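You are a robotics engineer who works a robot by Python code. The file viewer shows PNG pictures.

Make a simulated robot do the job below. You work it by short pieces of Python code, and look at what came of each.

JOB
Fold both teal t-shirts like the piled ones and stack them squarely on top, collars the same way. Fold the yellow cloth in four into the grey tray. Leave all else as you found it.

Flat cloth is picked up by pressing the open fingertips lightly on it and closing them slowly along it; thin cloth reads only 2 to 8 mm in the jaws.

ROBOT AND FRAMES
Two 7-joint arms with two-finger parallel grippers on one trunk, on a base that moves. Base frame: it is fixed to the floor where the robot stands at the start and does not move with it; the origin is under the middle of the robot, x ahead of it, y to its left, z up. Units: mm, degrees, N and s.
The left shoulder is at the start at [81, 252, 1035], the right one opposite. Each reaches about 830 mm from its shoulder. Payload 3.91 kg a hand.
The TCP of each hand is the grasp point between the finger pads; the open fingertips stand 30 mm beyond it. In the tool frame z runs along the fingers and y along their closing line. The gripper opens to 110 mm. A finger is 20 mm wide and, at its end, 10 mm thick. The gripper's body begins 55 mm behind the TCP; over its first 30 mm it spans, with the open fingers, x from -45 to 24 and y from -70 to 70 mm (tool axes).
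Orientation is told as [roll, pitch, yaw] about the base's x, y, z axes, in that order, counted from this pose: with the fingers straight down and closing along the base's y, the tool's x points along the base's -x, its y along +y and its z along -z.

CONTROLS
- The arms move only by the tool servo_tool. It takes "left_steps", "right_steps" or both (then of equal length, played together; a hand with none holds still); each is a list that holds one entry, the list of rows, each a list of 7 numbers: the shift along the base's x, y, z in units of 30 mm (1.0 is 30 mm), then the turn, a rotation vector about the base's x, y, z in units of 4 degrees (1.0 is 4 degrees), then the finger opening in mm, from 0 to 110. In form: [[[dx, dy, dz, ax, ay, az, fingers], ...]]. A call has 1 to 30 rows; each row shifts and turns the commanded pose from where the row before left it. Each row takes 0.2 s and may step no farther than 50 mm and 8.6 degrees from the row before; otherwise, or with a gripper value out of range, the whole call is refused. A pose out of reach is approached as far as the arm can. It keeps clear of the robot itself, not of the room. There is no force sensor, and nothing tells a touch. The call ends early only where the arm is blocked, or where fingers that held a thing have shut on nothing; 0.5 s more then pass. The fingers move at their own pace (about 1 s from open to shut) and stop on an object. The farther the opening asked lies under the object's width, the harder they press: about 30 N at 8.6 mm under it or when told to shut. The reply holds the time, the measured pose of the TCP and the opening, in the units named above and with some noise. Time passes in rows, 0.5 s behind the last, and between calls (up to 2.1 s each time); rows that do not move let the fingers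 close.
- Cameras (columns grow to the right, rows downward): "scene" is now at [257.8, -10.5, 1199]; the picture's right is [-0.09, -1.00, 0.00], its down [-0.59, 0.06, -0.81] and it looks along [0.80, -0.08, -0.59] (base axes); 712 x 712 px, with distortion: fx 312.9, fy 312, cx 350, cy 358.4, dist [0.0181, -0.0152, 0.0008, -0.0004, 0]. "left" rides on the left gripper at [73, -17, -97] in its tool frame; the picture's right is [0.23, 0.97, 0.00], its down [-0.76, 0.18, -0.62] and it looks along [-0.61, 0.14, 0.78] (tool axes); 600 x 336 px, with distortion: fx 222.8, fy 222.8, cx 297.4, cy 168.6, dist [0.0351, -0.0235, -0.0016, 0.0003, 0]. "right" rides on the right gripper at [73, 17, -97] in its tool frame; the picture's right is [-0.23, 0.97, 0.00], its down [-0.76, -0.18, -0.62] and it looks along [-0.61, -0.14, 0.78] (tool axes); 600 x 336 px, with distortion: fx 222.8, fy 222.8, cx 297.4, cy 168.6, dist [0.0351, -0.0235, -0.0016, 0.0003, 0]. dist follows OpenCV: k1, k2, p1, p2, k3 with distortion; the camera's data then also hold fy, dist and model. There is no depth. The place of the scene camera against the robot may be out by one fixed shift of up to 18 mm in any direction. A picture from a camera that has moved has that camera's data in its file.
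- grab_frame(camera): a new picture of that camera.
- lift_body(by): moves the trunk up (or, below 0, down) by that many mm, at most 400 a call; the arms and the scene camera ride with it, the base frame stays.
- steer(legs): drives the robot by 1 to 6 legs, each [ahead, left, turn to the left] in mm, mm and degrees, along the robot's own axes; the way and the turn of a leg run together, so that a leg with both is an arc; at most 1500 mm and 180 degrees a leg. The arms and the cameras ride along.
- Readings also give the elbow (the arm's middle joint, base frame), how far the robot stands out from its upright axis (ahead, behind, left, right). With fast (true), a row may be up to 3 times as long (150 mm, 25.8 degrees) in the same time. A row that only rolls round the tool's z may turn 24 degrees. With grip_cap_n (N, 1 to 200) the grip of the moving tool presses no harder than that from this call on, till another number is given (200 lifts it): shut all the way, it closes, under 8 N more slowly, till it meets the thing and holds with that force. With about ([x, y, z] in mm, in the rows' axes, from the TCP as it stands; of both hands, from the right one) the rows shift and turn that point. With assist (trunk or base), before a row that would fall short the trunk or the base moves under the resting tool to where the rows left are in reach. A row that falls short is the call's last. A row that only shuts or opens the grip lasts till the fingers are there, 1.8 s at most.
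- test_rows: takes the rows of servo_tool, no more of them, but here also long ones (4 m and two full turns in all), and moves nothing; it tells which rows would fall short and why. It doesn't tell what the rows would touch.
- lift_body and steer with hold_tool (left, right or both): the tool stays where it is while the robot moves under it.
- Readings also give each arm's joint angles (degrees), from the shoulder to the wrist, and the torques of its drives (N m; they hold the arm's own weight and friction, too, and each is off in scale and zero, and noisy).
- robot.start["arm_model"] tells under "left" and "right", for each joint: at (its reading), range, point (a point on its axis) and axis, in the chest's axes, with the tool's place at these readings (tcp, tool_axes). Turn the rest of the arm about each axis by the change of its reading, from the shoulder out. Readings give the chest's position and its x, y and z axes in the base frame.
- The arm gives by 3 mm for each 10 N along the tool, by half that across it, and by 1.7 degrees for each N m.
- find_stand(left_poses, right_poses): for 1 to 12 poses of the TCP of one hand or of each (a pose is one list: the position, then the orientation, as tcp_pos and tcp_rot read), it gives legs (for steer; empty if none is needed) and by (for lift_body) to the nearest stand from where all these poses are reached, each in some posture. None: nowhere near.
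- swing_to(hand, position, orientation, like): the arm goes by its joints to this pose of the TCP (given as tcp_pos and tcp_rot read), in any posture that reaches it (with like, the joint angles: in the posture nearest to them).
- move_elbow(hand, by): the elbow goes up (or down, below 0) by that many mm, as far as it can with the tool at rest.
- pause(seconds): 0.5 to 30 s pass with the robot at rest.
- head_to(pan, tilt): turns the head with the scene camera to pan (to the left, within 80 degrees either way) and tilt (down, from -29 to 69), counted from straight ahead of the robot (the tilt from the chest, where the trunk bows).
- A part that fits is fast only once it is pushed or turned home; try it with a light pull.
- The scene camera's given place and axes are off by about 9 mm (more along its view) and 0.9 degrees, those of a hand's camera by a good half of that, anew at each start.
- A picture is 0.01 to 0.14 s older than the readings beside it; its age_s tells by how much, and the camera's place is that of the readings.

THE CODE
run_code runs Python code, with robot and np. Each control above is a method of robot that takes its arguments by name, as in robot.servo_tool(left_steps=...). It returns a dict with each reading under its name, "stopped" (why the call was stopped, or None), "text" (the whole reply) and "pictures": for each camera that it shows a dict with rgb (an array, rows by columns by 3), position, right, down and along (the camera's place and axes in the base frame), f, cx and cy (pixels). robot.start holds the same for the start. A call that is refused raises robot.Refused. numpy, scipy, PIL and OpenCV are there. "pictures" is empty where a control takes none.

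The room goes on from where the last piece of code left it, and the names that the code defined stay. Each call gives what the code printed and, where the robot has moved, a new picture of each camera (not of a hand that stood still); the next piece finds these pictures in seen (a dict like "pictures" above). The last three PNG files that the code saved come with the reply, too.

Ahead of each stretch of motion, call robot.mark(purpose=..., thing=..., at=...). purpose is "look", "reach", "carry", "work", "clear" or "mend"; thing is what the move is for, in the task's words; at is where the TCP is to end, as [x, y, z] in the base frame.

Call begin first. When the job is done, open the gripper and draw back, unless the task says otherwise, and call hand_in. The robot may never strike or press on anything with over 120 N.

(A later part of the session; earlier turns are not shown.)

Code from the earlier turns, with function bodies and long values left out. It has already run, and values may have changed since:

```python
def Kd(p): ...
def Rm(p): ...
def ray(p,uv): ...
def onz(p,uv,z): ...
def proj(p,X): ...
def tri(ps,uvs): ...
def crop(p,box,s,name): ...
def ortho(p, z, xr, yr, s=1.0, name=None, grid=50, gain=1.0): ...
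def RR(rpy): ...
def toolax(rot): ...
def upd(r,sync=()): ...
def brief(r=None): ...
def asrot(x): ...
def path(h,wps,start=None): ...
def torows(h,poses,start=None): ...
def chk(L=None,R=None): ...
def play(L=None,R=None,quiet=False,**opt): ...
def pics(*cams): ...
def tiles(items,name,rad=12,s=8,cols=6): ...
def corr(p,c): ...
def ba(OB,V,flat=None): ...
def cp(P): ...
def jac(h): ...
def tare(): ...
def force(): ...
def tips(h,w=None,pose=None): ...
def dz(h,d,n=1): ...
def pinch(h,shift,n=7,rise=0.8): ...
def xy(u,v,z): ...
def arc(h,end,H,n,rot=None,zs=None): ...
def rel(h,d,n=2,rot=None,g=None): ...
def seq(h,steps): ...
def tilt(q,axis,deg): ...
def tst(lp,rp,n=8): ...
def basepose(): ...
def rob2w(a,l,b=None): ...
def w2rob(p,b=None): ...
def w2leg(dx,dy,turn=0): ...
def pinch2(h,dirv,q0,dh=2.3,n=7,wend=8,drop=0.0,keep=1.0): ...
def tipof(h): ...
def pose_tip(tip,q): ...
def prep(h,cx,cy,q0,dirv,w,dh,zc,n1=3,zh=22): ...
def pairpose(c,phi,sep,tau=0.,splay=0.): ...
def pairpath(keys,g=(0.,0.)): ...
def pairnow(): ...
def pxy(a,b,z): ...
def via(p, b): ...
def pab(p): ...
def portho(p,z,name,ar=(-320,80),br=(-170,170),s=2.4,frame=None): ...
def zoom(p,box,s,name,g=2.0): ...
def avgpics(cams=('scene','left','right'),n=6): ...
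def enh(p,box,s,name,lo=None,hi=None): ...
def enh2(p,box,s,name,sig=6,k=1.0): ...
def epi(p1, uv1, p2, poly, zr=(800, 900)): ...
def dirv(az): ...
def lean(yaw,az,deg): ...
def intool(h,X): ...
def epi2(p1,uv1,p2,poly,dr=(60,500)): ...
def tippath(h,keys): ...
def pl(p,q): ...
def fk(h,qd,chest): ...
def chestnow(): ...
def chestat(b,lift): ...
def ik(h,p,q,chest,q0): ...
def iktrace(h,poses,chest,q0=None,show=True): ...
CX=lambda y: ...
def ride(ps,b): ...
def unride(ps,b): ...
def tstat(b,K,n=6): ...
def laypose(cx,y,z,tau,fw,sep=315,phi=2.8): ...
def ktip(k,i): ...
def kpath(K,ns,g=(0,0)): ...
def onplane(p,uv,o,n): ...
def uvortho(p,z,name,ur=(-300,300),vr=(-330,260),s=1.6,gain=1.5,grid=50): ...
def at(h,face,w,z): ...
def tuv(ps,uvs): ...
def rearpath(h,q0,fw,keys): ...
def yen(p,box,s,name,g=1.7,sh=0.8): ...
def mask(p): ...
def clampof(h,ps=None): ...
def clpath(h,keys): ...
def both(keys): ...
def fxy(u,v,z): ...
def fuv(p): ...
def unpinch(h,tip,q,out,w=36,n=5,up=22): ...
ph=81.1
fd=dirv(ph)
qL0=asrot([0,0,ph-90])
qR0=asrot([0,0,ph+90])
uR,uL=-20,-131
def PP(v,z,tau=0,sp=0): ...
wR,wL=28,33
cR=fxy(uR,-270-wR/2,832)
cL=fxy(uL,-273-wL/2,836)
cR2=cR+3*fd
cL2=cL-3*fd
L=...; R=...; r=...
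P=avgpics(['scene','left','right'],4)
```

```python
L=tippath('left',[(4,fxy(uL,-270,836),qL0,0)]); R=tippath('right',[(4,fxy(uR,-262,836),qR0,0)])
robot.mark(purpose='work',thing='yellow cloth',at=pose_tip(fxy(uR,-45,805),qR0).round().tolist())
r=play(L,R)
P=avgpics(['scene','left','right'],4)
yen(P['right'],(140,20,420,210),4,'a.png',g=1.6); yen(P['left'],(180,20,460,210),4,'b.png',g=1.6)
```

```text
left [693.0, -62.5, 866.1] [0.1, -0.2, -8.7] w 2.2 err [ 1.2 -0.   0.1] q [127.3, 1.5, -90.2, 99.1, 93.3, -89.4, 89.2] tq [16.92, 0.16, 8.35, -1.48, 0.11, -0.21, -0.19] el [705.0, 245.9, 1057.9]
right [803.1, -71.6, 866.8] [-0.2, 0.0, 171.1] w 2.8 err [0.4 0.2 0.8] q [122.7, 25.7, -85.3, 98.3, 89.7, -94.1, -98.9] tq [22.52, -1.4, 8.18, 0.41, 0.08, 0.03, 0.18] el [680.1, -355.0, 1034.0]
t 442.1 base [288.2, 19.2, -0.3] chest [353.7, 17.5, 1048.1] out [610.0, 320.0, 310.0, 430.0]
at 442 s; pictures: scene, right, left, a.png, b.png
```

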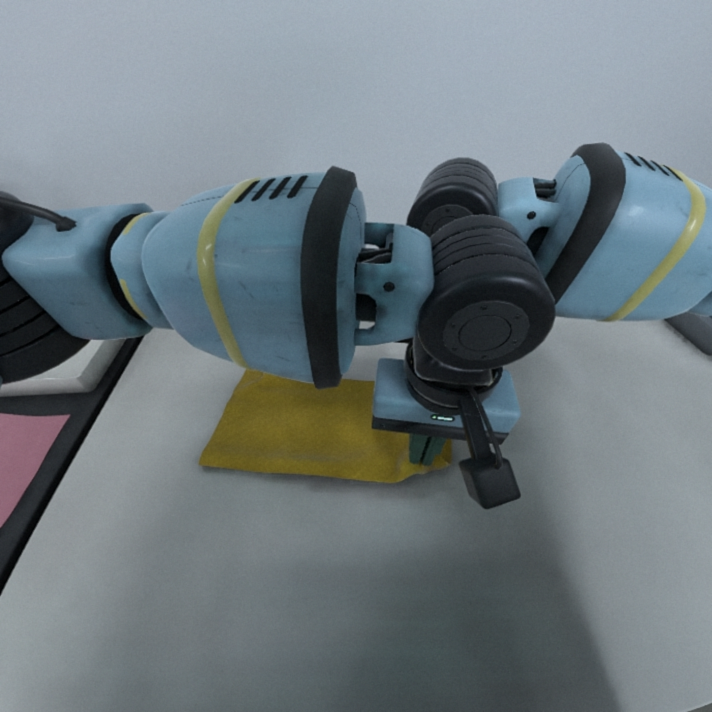

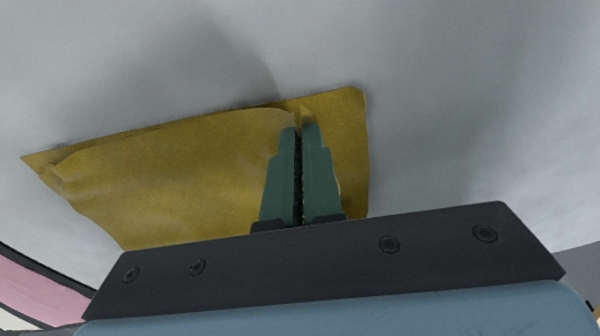

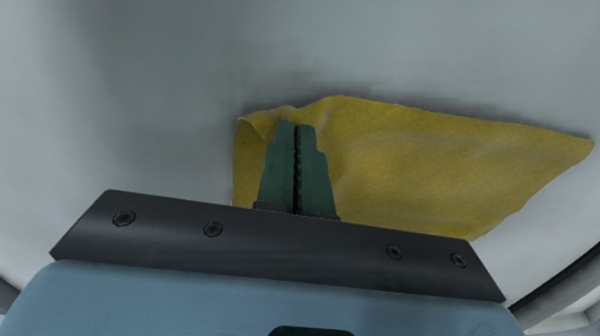

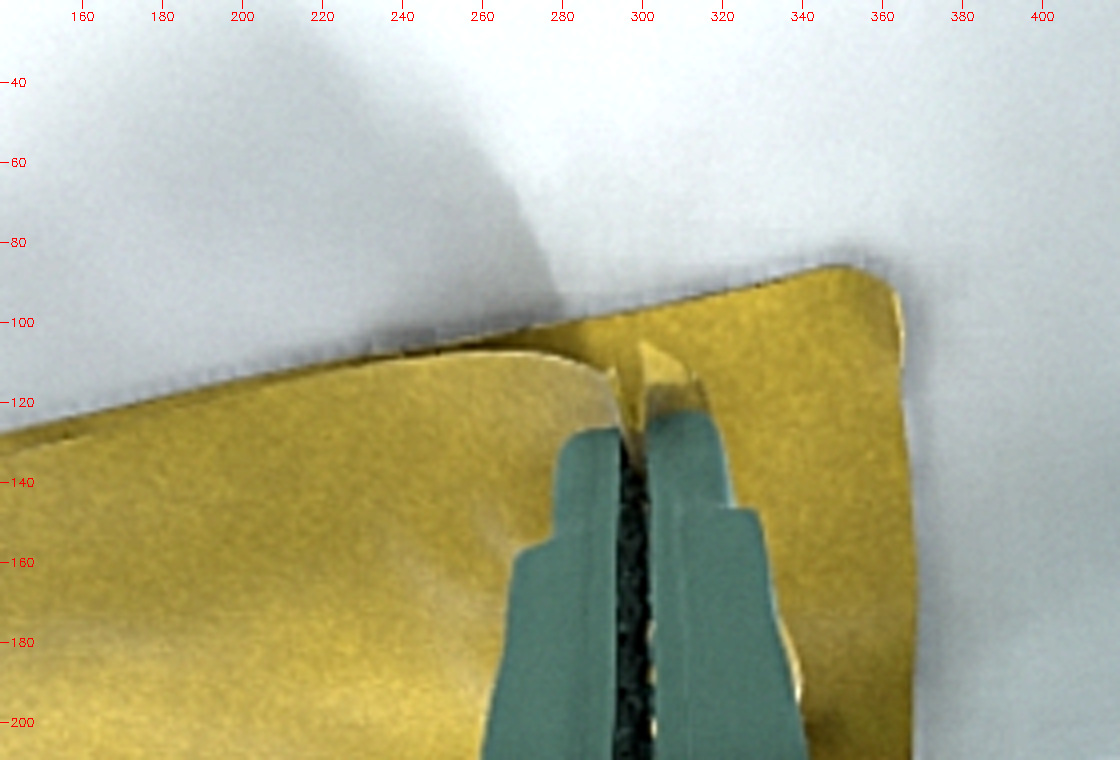

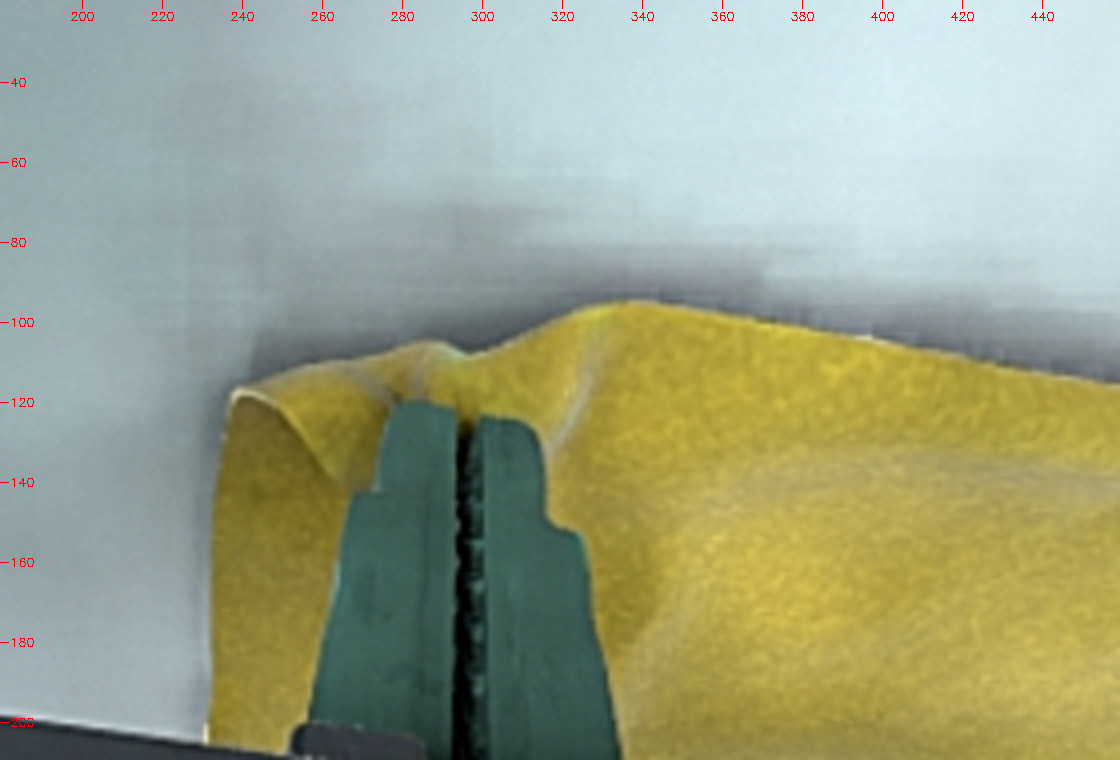

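```python
print([fuv(x).tolist() for x in onz(P['right'],[(350,86),(364,100),(367,140),(368,170),(367,205),(300,97),(20,158)],802)])
print([fuv(x).tolist() for x in onz(P['left'],[(236,120),(233,150),(232,180),(232,200),(400,104),(595,143)],803)])
print([fuv(x).tolist() for x in onz(P['scene'],[(199,464),(247,372)],803)])
```

```text
[[-8.9, -299.7, 802.0], [-21.6, -309.0, 802.0], [-57.4, -310.0, 802.0], [-90.8, -309.8, 802.0], [-139.7, -307.0, 802.0], [-8.5, -263.0, 802.0], [-6.5, -1.3, 802.0]]
[[-113.2, -314.0, 803.0], [-83.3, -315.1, 803.0], [-46.9, -314.5, 803.0], [-17.9, -313.3, 803.0], [-154.1, -192.7, 803.0], [-160.6, -5.0, 803.0]]
[[-162.2, -6.4, 803.0], [-12.6, -9.4, 803.0]]
at 442 s; pictures: none, as the robot has not moved
```

```python
R=rearpath('right',qR0,-fd,[(3,fxy(-22,-269,806),2,0),(2,fxy(-22,-269,802),6,12),(3,fxy(-22,-269,801.6),7,38)])
L=rearpath('left',qL0,-fd,[(3,fxy(-133,-277,806),2,0),(2,fxy(-133,-277,802),6,12),(3,fxy(-133,-277,801.6),7,34)])
chk(L,R)
robot.mark(purpose='mend',thing='yellow cloth',at=R[-1][0].round().tolist())
r=play(L,R)
P=avgpics(['scene','left','right'],6)
yen(P['right'],(220,60,400,200),6,'a.png',g=1.6); yen(P['left'],(200,60,380,200),6,'b.png',g=1.6)
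```

```text
left 8 max step 14.1 max turn 2.12
right 8 max step 14.1 max turn 2.12
every row is in reach
left [688.1, -82.7, 833.9] [-6.8, -0.1, -8.7] w 34.3 err [ 1.4 -0.6  0.5] q [122.0, 1.9, -90.8, 99.7, 88.1, -82.6, 89.5] tq [16.29, -0.32, 8.41, -1.14, 0.0, 0.17, -0.22] el [705.0, 248.1, 1027.2]
right [797.4, -92.7, 834.9] [6.8, 0.3, 171.0] w 37.6 err [0.1 0.7 1.2] q [121.1, 25.8, -89.0, 98.9, 86.4, -96.9, -98.4] tq [22.15, -1.59, 7.8, 0.55, 0.08, -0.22, 0.19] el [679.9, -355.1, 1023.9]
t 444.1 base [288.2, 19.2, -0.3] chest [353.5, 17.3, 1048.1] out [610.0, 320.0, 310.0, 430.0]
at 444 s; pictures: scene, right, left, a.png, b.png
```

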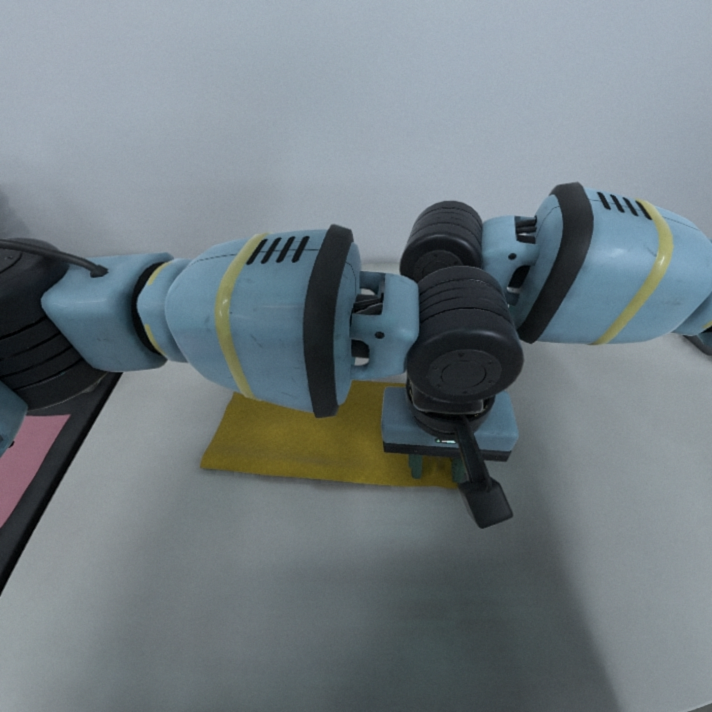

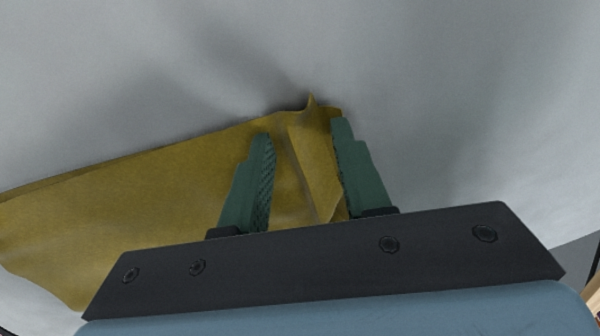

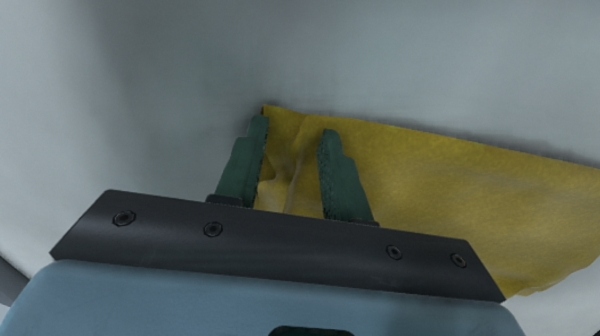

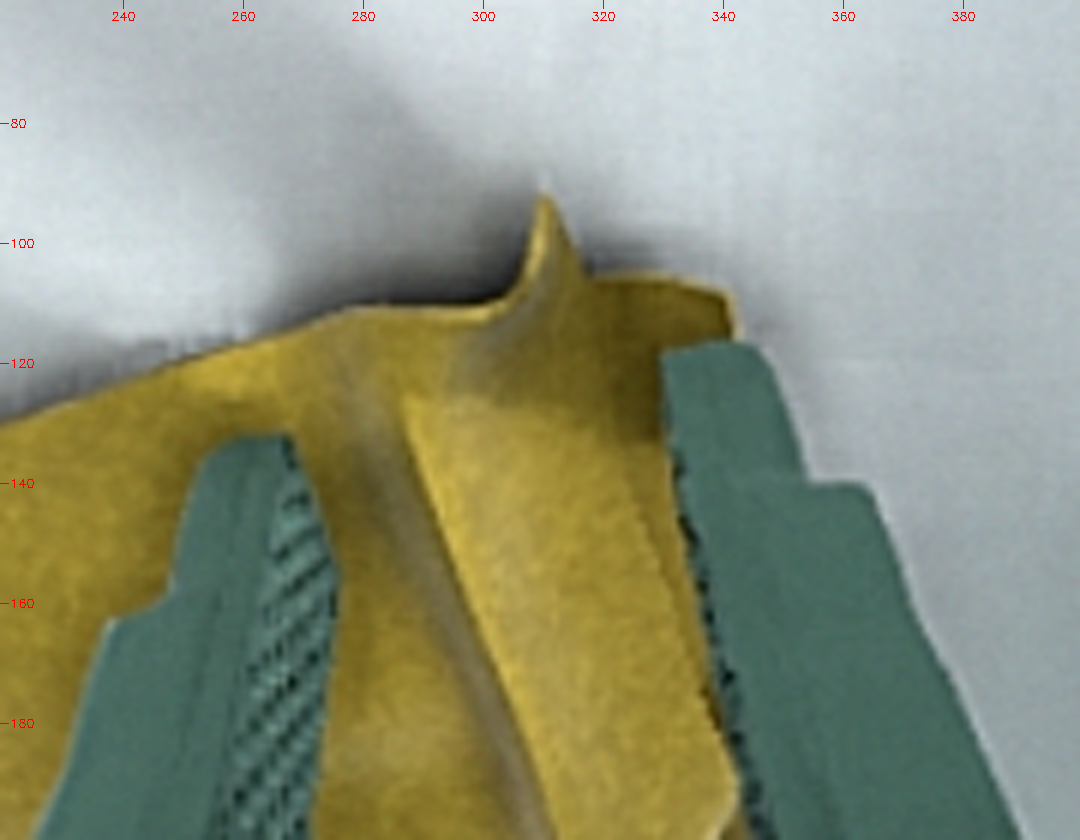

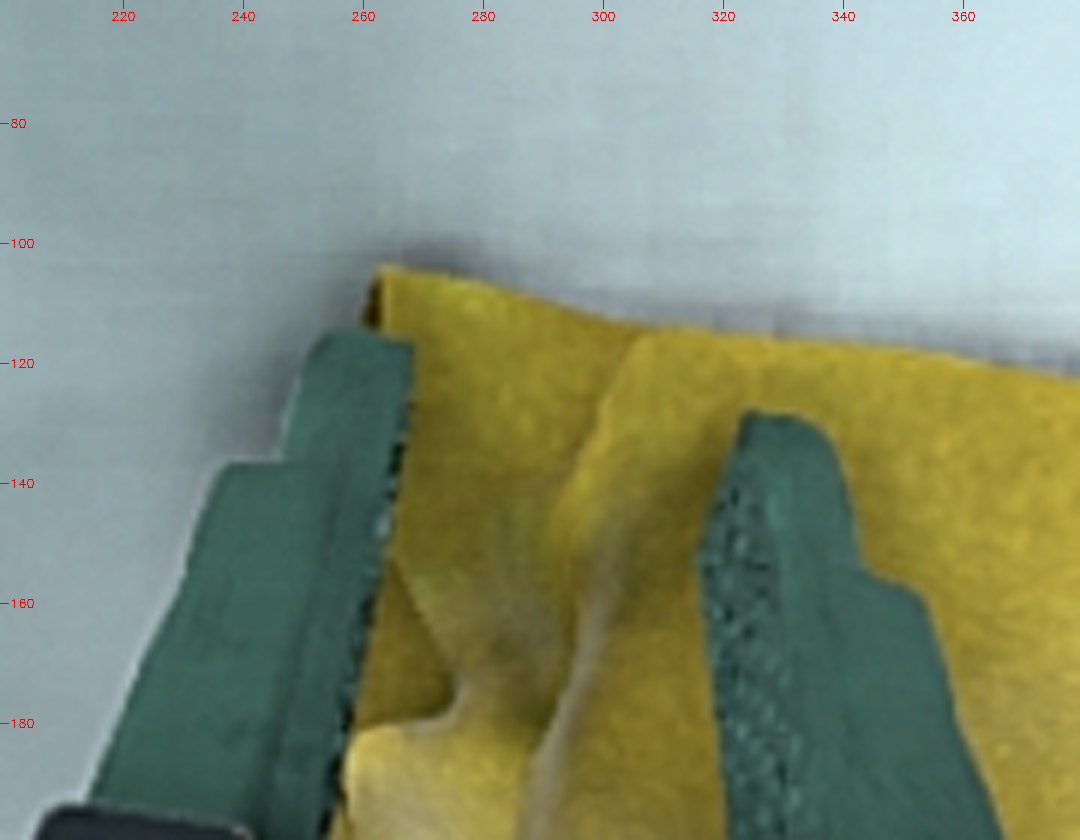

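```python
def pinch3(h,q0,fw,pad,w0,dh,n=7,wend=10,n0=2):
    ta=lambda w:-np.degrees(np.arcsin(dh/(w+10)))
    ks=[(n0,pad,ta(w0),w0)]+[(1,pad,ta(w),w) for w in np.linspace(w0,wend,n+1)[1:]]
    out=rearpath(h,q0,fw,ks); p,q,g=out[-1]
    return out+[(p-fw*2+[0,0,.3],q,0.),(p-fw*3+[0,0,.6],q,0.)]
R=pinch3('right',qR0,-fd,fxy(-22,-269,799.8),38,1.3,n0=3); L=pinch3('left',qL0,-fd,fxy(-133,-277,799.8),38,1.5,n0=3)
chk(L,R)
robot.mark(purpose='mend',thing='yellow cloth',at=R[-1][0].round().tolist())
r=play(L,R)
P=avgpics(['scene','left','right'],4)
yen(P['right'],(220,60,400,200),6,'a.png',g=1.6); yen(P['left'],(200,60,380,200),6,'b.png',g=1.6)
print(fuv(tipof('left')),fuv(tipof('right')))
```

```text
left 12 max step 4.2 max turn 4.44
right 12 max step 3.3 max turn 4.32
every row is in reach
left [688.9, -74.2, 831.8] [4.1, -0.5, -8.9] w 2.6 err [ 0.8 -0.9  1.9] q [125.6, -2.9, -94.1, 95.6, 90.9, -89.7, 90.0] tq [14.7, 0.45, 6.57, -0.09, 0.25, -0.34, -0.32] el [703.0, 220.1, 1044.1]
right [799.8, -81.5, 831.5] [-3.6, -0.2, 170.9] w 3.5 err [0.8 0.7 1.5] q [118.9, 29.4, -86.3, 101.2, 86.9, -88.5, -99.8] tq [21.54, -1.54, 7.66, 0.41, -0.36, 0.14, 0.2] el [671.0, -374.0, 1012.0]
t 447.1 base [288.2, 19.2, -0.3] chest [353.5, 17.1, 1046.7] out [610.0, 320.0, 310.0, 450.0]
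[-133. -279.  800.] [ -22.  -271.   800.1]
at 447 s; pictures: scene, right, left, a.png, b.png
```

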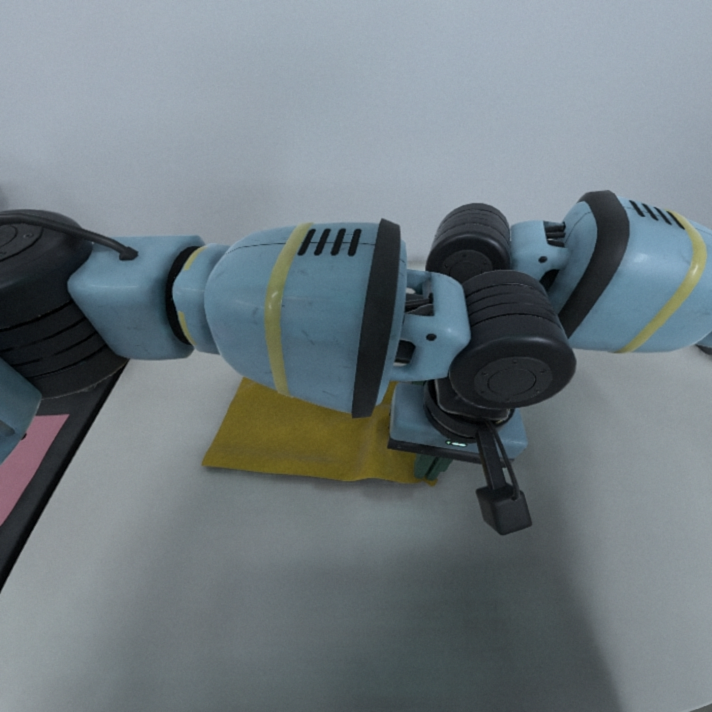

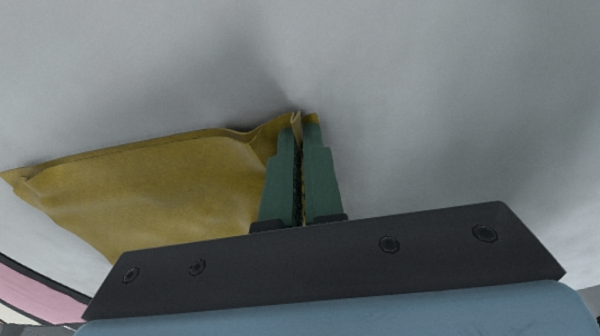

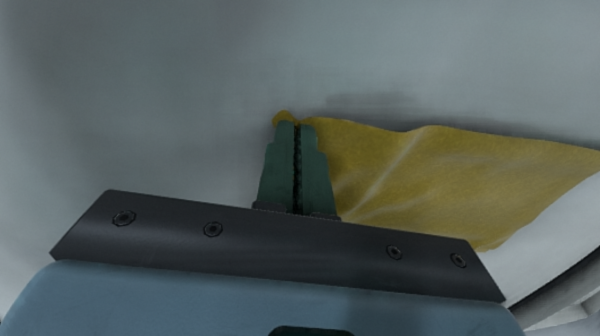

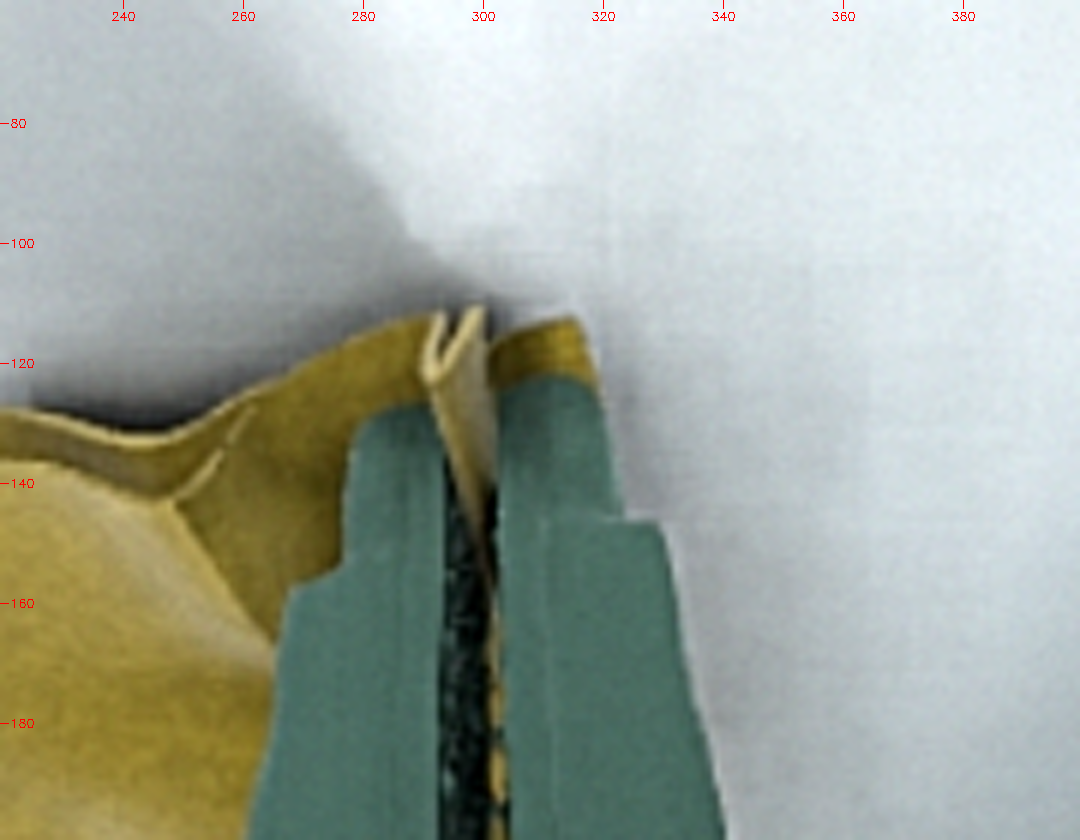

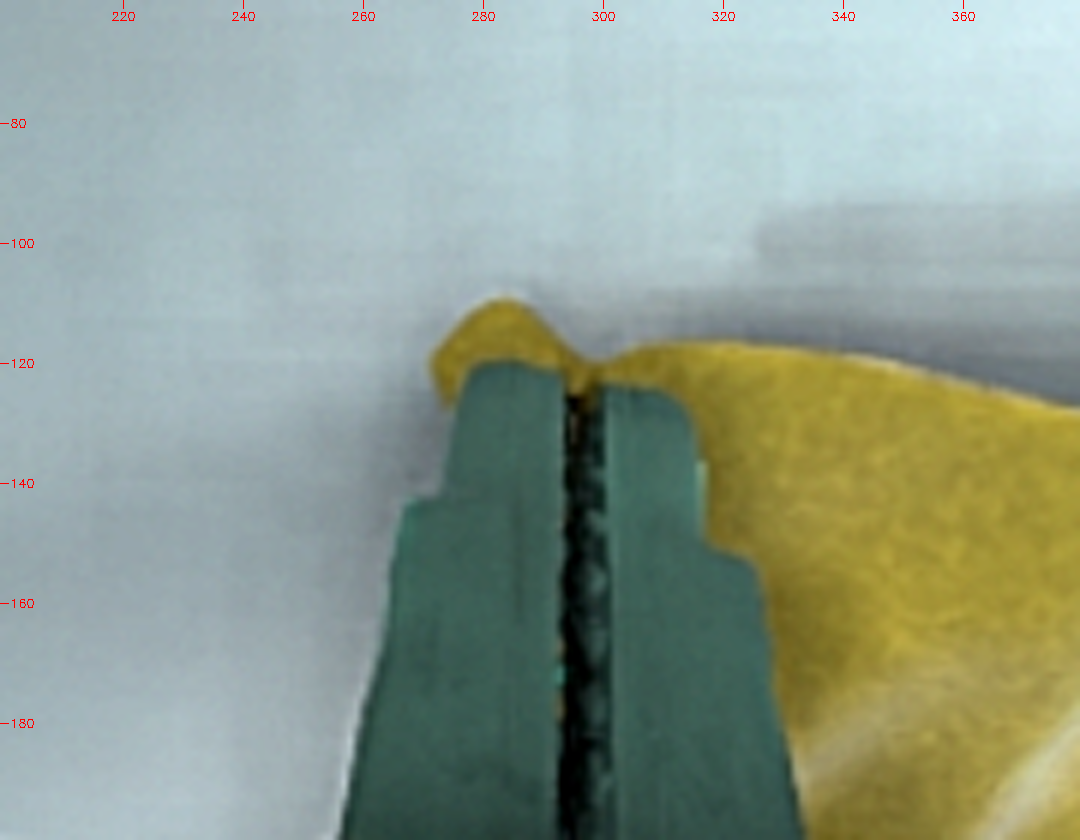

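```python
L=tippath('left',[(4,fxy(-133,-272,836),qL0,0)]); R=tippath('right',[(4,fxy(-22,-265,836),qR0,0)])
robot.mark(purpose='work',thing='yellow cloth',at=pose_tip(fxy(uR,-45,805),qR0).round().tolist())
r=play(L,R)
P=avgpics(['scene','left','right'],4)
yen(P['right'],(140,20,420,210),4,'a.png',g=1.6); yen(P['left'],(180,20,460,210),4,'b.png',g=1.6)
```

```text
left [690.7, -63.8, 866.0] [0.1, -0.4, -8.9] w 2.5 err [1.2 0.3 0. ] q [127.1, 1.3, -89.7, 99.3, 92.9, -89.9, 89.6] tq [15.85, 0.26, 8.46, -1.06, 0.13, 0.0, -0.29] el [704.9, 243.8, 1055.1]
right [801.0, -73.1, 866.9] [-0.1, -0.1, 170.9] w 3.4 err [0.7 1.3 0.9] q [122.7, 26.0, -85.1, 98.9, 89.9, -94.5, -98.5] tq [22.49, -1.32, 8.14, 0.2, -0.09, 0.05, 0.16] el [680.0, -356.1, 1032.9]
t 448.3 base [288.2, 19.2, -0.3] chest [353.9, 17.3, 1046.7] out [610.0, 320.0, 310.0, 440.0]
at 448 s; pictures: scene, right, left, a.png, b.png
```

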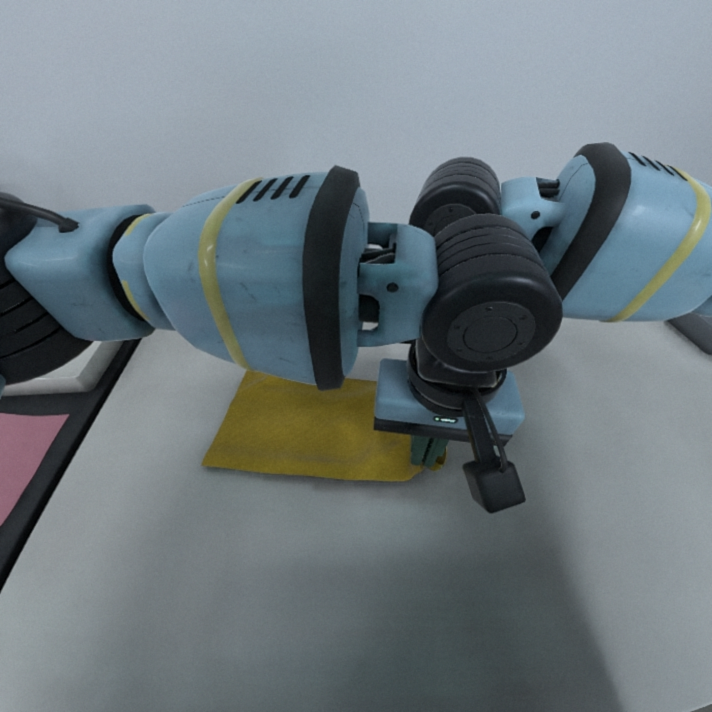

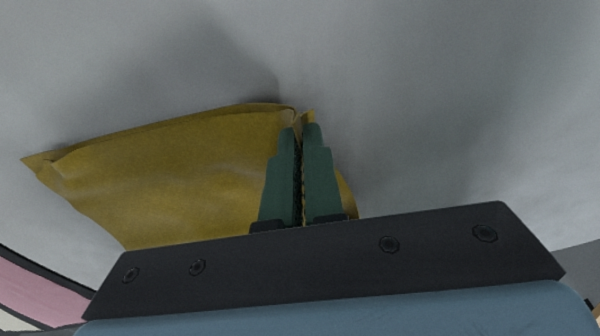

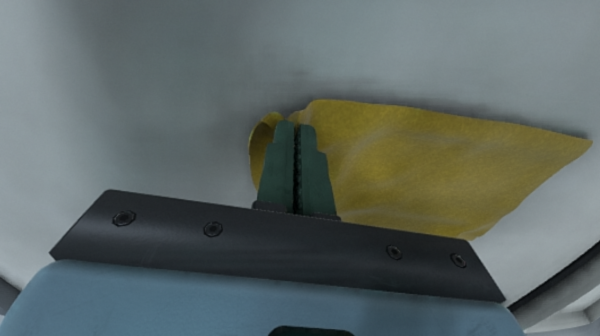

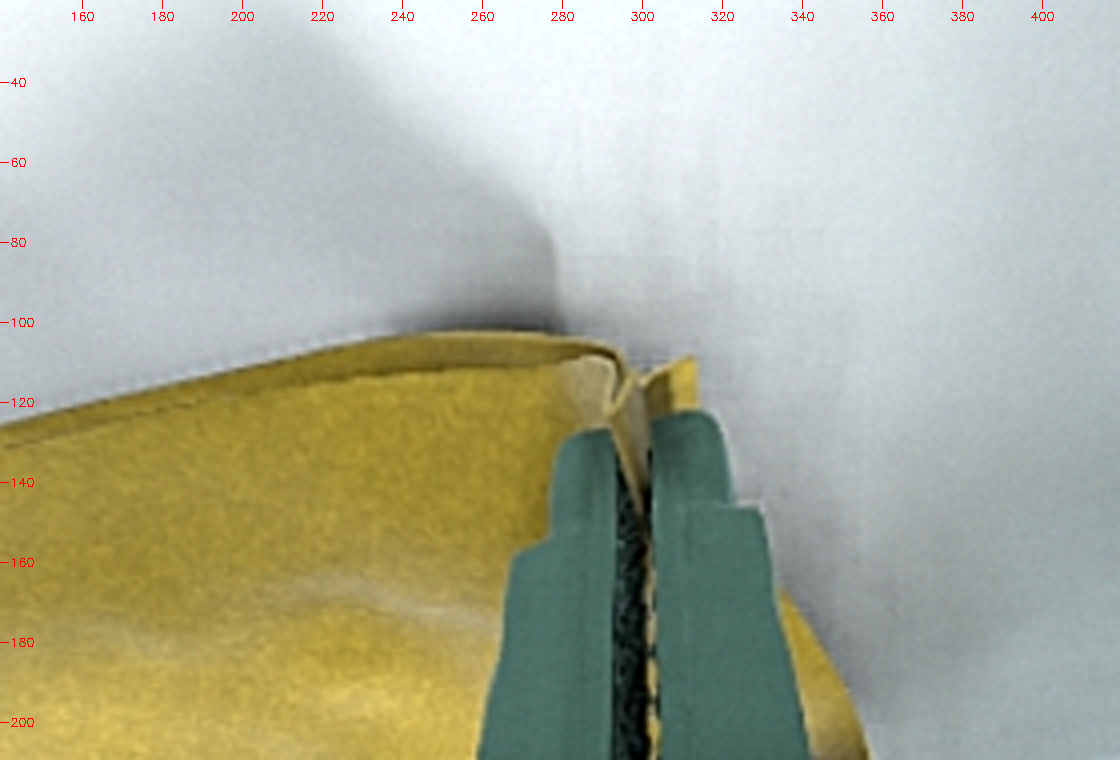

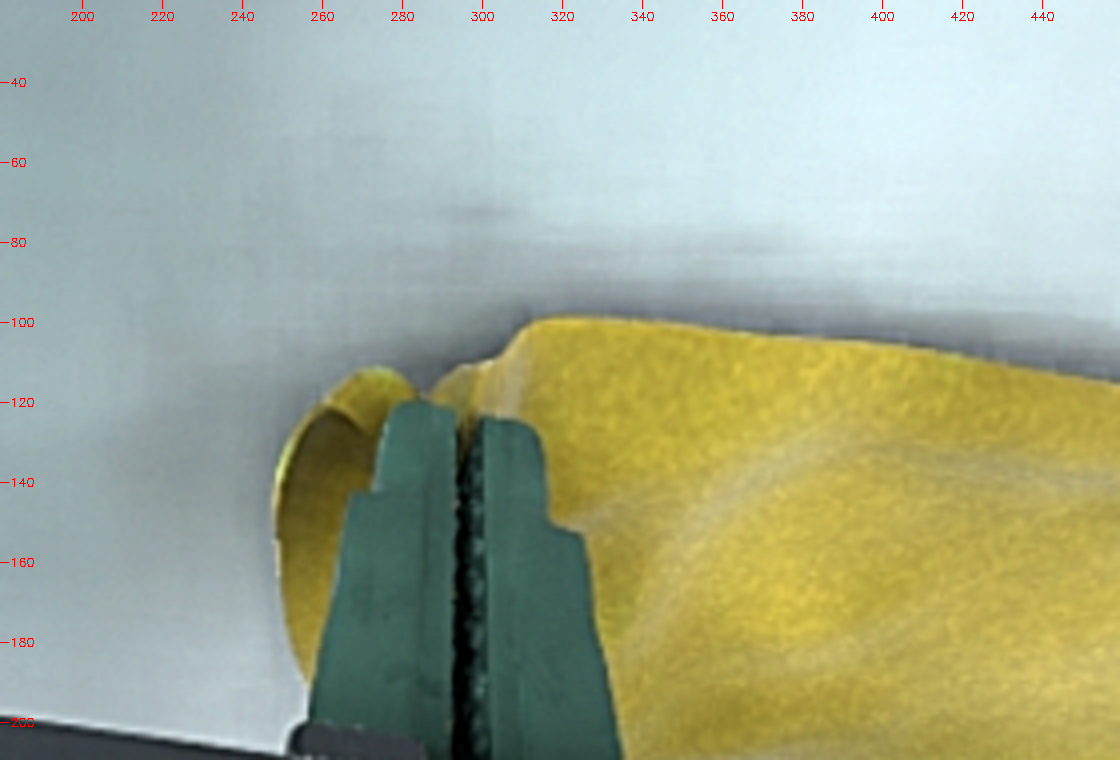

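```python
L=tippath('left',[(6,fxy(-133,-330,828),qL0,0)]); R=tippath('right',[(6,fxy(-22,-323,828),qR0,0)])
chk(L,R)
robot.mark(purpose='work',thing='yellow cloth',at=R[-1][0].round().tolist())
r=play(L,R)
P=avgpics(['scene','left','right'],5)
ortho(P['scene'],803,(620,920),(-220,220),2.4,'c.png',gain=1.4);
yen(P['right'],(0,70,400,270),2.9,'a.png',g=1.6); yen(P['left'],(200,70,600,270),2.9,'b.png',g=1.6)
```

```text
left 6 max step 9.9 max turn 0.0
right 6 max step 9.9 max turn 0.0
every row is in reach
left [681.4, -122.2, 857.9] [0.2, -0.4, -8.9] w 2.5 err [ 0.9 -0.7 -0.1] q [126.4, -8.9, -90.9, 89.1, 92.3, -88.9, 89.5] tq [15.63, -0.11, 8.55, -1.44, 0.08, 0.03, -0.24] el [695.1, 185.9, 1052.9]
right [792.1, -131.4, 858.7] [-0.1, -0.1, 170.9] w 3.4 err [0.8 0.3 0.7] q [122.1, 35.8, -86.3, 105.2, 89.7, -93.0, -102.0] tq [21.59, -1.63, 8.01, 0.21, -0.01, -0.08, 0.19] el [654.0, -407.0, 1032.1]
t 450.0 base [288.2, 19.2, -0.3] chest [353.3, 17.2, 1049.3] out [600.0, 320.0, 320.0, 490.0]
at 450 s; pictures: scene, right, left, c.png, a.png, b.png
```

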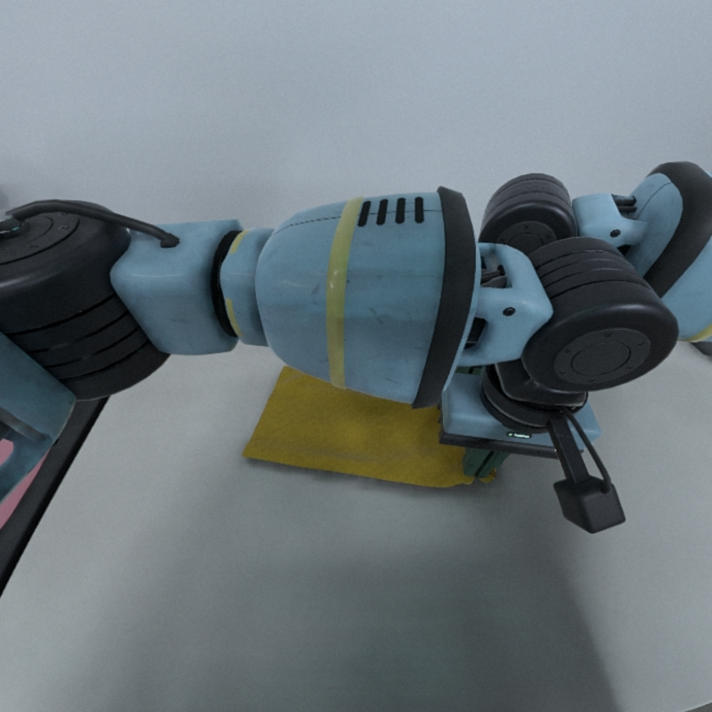

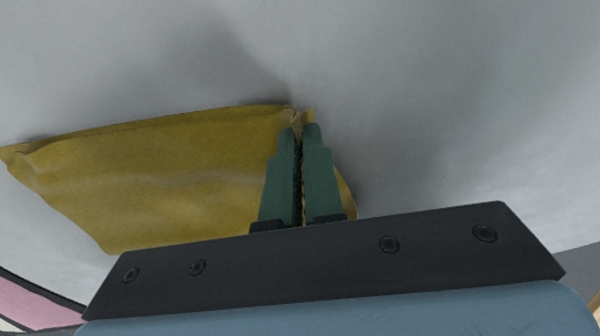

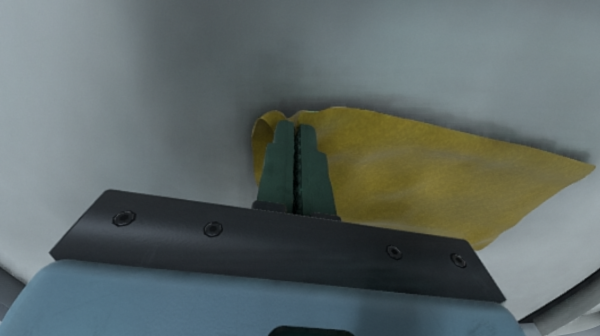

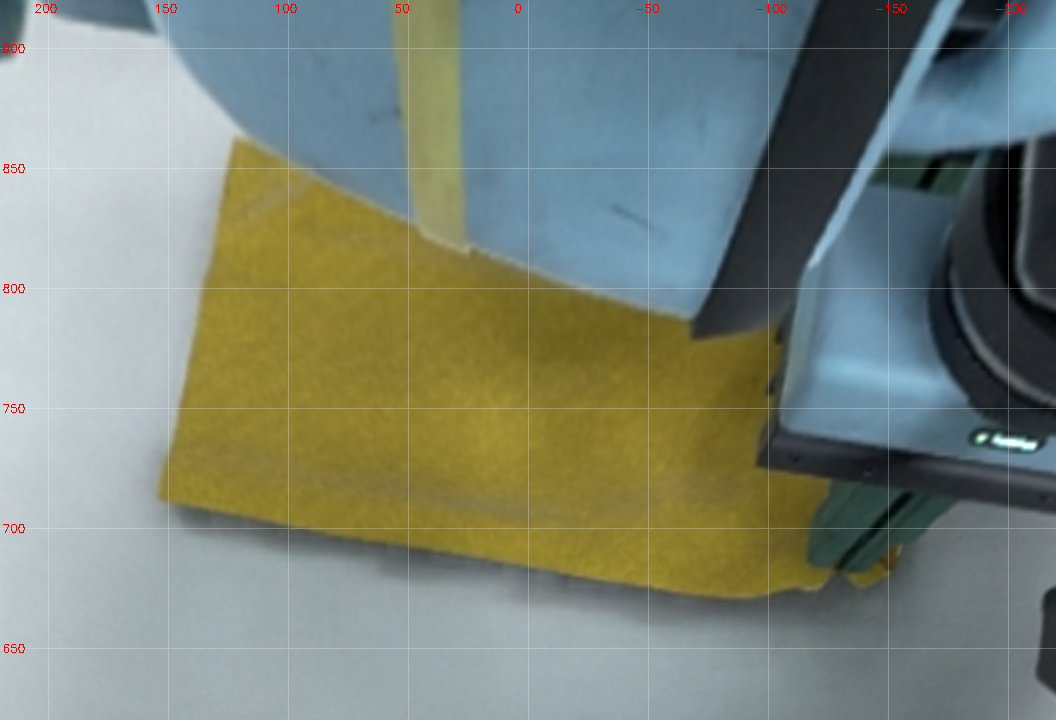

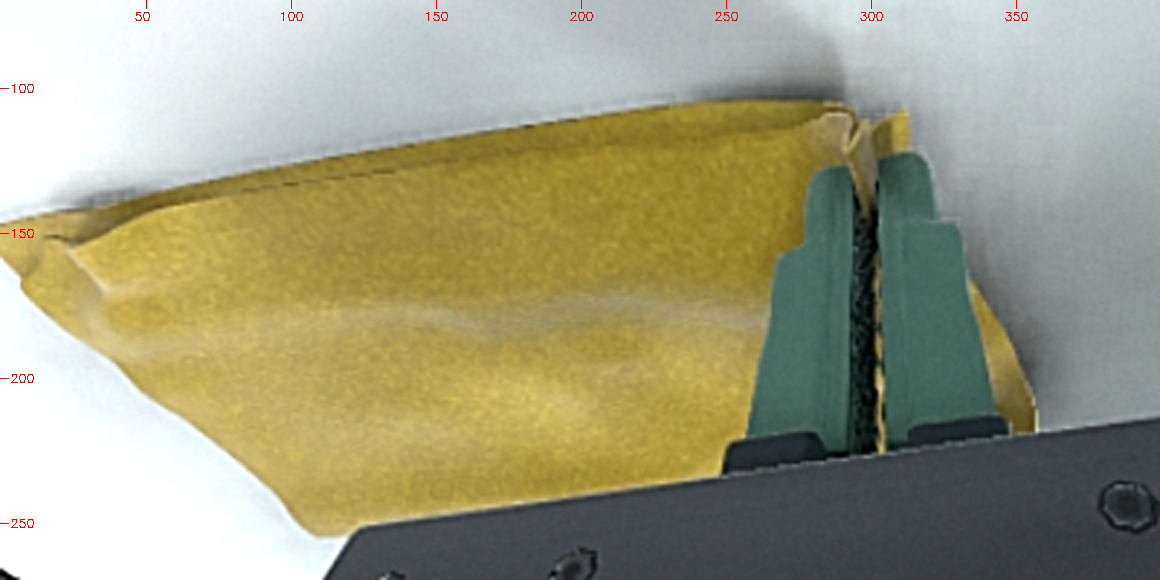

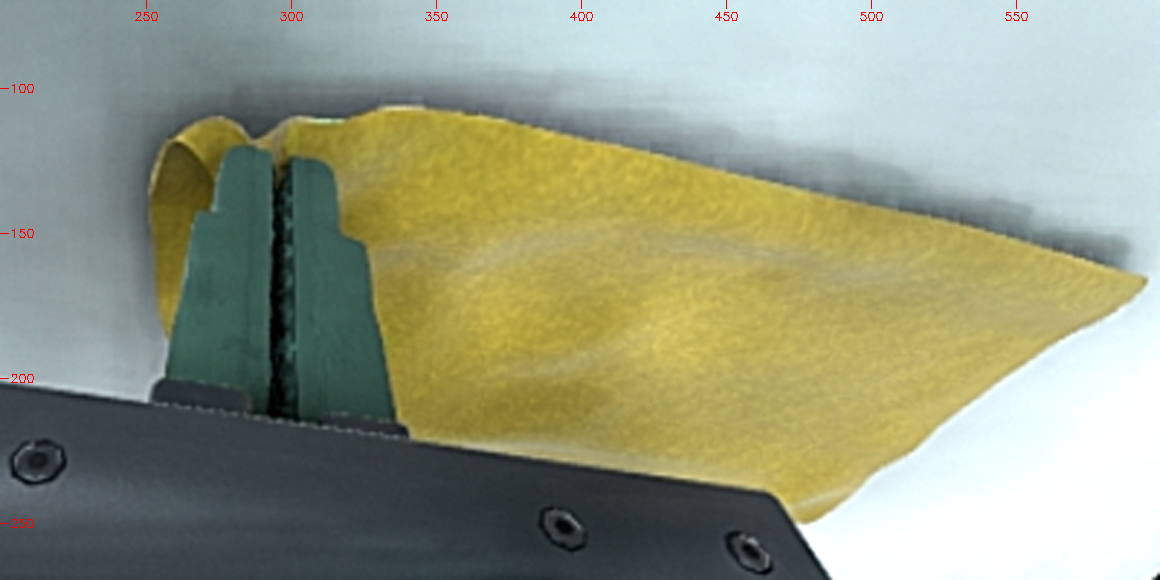

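```python
print(onz(P['right'],[(0,147),(60,135),(120,123),(180,112)],802).round(1))
print(onz(P['left'],[(596,166),(530,149),(470,135)],806).round(1))
ph=79.6; FO=np.array([866,122.5,0.]); fd=dirv(ph); fu=dirv(ph-90)
print(fuv(tipof('left')),fuv(tipof('right')))
qL1=asrot([0,0,ph-90]); qR1=asrot([0,0,ph+90])
R=tippath('right',[(3,fxy(-24,-225,868),None,0),(3,fxy(-21,-165,902),None,0),(3,fxy(-18,-110,882),qR1,0),(3,fxy(-17,-72,840),None,0),(2,fxy(-17,-58,818),None,0)])
L=tippath('left',[(3,fxy(-135,-233,873),None,0),(3,fxy(-132,-165,910),None,0),(3,fxy(-129,-103,887),qL1,0),(3,fxy(-128,-61,842),None,0),(2,fxy(-128,-47,818),None,0)])
print([round(np.linalg.norm(a[0]-b[0])) for a,b in zip(L,R)])
chk(L,R)
```

```text
[[861.7 112.6 802. ]
 [848.3  50.4 802. ]
 [838.   -2.5 802. ]
 [828.4 -50.4 802. ]]
[[709.6 148.5 806. ]
 [696.5  71.4 806. ]
 [686.8  14.9 806. ]]
[-138.4 -273.4  828. ] [ -27.6 -263.5  828. ]
[111, 111, 111, 111, 111, 111, 111, 111, 111, 111, 112, 112, 112, 112]
left 14 max step 28.5 max turn 0.48
right 14 max step 25.2 max turn 0.48
every row is in reach
at 450 s; pictures: scene
```

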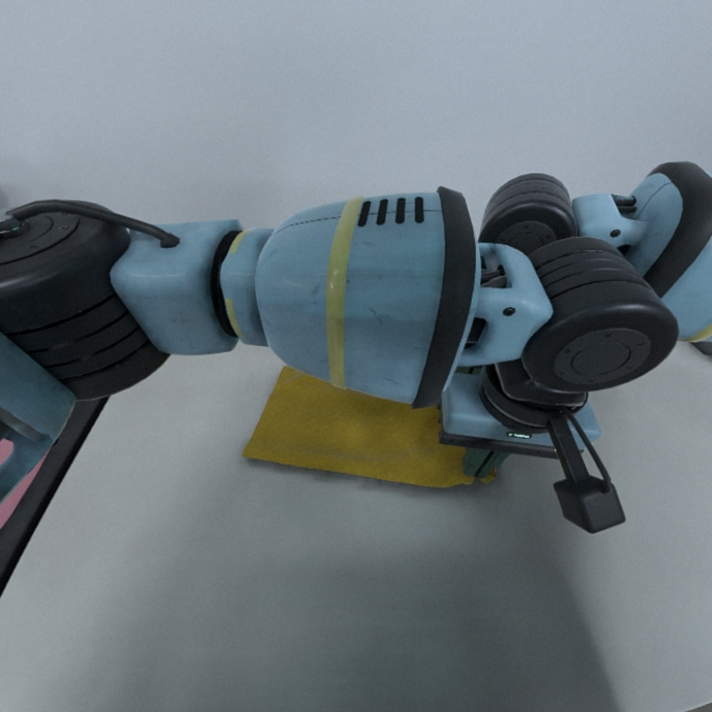

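```python
R=tippath('right',[(3,fxy(-26,-225,868),None,0),(3,fxy(-23,-165,902),None,0),(3,fxy(-21,-110,882),qR1,0),(3,fxy(-20,-72,840),None,0),(2,fxy(-20,-59,818),None,0)])
L=tippath('left',[(3,fxy(-137,-233,873),None,0),(3,fxy(-134,-165,910),None,0),(3,fxy(-132,-103,887),qL1,0),(3,fxy(-131,-62,842),None,0),(2,fxy(-131,-49,818),None,0)])
robot.mark(purpose='work',thing='yellow cloth',at=R[-1][0].round().tolist())
r=play(L,R)
P=avgpics(['scene','left','right'],5)
ortho(P['scene'],806,(660,900),(-100,200),3.5,'c.png',gain=1.4,grid=20);
yen(P['right'],(170,50,500,240),3.5,'a.png',g=1.6); yen(P['left'],(100,50,430,240),3.5,'b.png',g=1.6)
```

```text
left [729.6, 97.3, 848.0] [0.0, -0.3, -10.5] w 2.5 err [ 1.3 -0.7  0. ] q [123.4, 29.0, -89.2, 114.9, 89.7, -90.6, 75.8] tq [15.75, -0.77, 8.21, -0.24, 0.26, -0.22, -0.22] el [679.0, 401.9, 1034.1]
right [836.2, 68.9, 848.5] [0.0, 0.0, 169.8] w 3.4 err [0.5 0.8 0.5] q [122.3, 0.3, -87.2, 70.5, 87.7, -92.1, -100.1] tq [24.61, -0.51, 7.33, 0.7, -0.32, 0.08, 0.23] el [702.1, -208.9, 1028.8]
t 453.3 base [288.2, 19.2, -0.3] chest [353.8, 17.3, 1046.9] out [640.0, 320.0, 450.0, 310.0]
at 453 s; pictures: scene, right, left, c.png, a.png, b.png
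```

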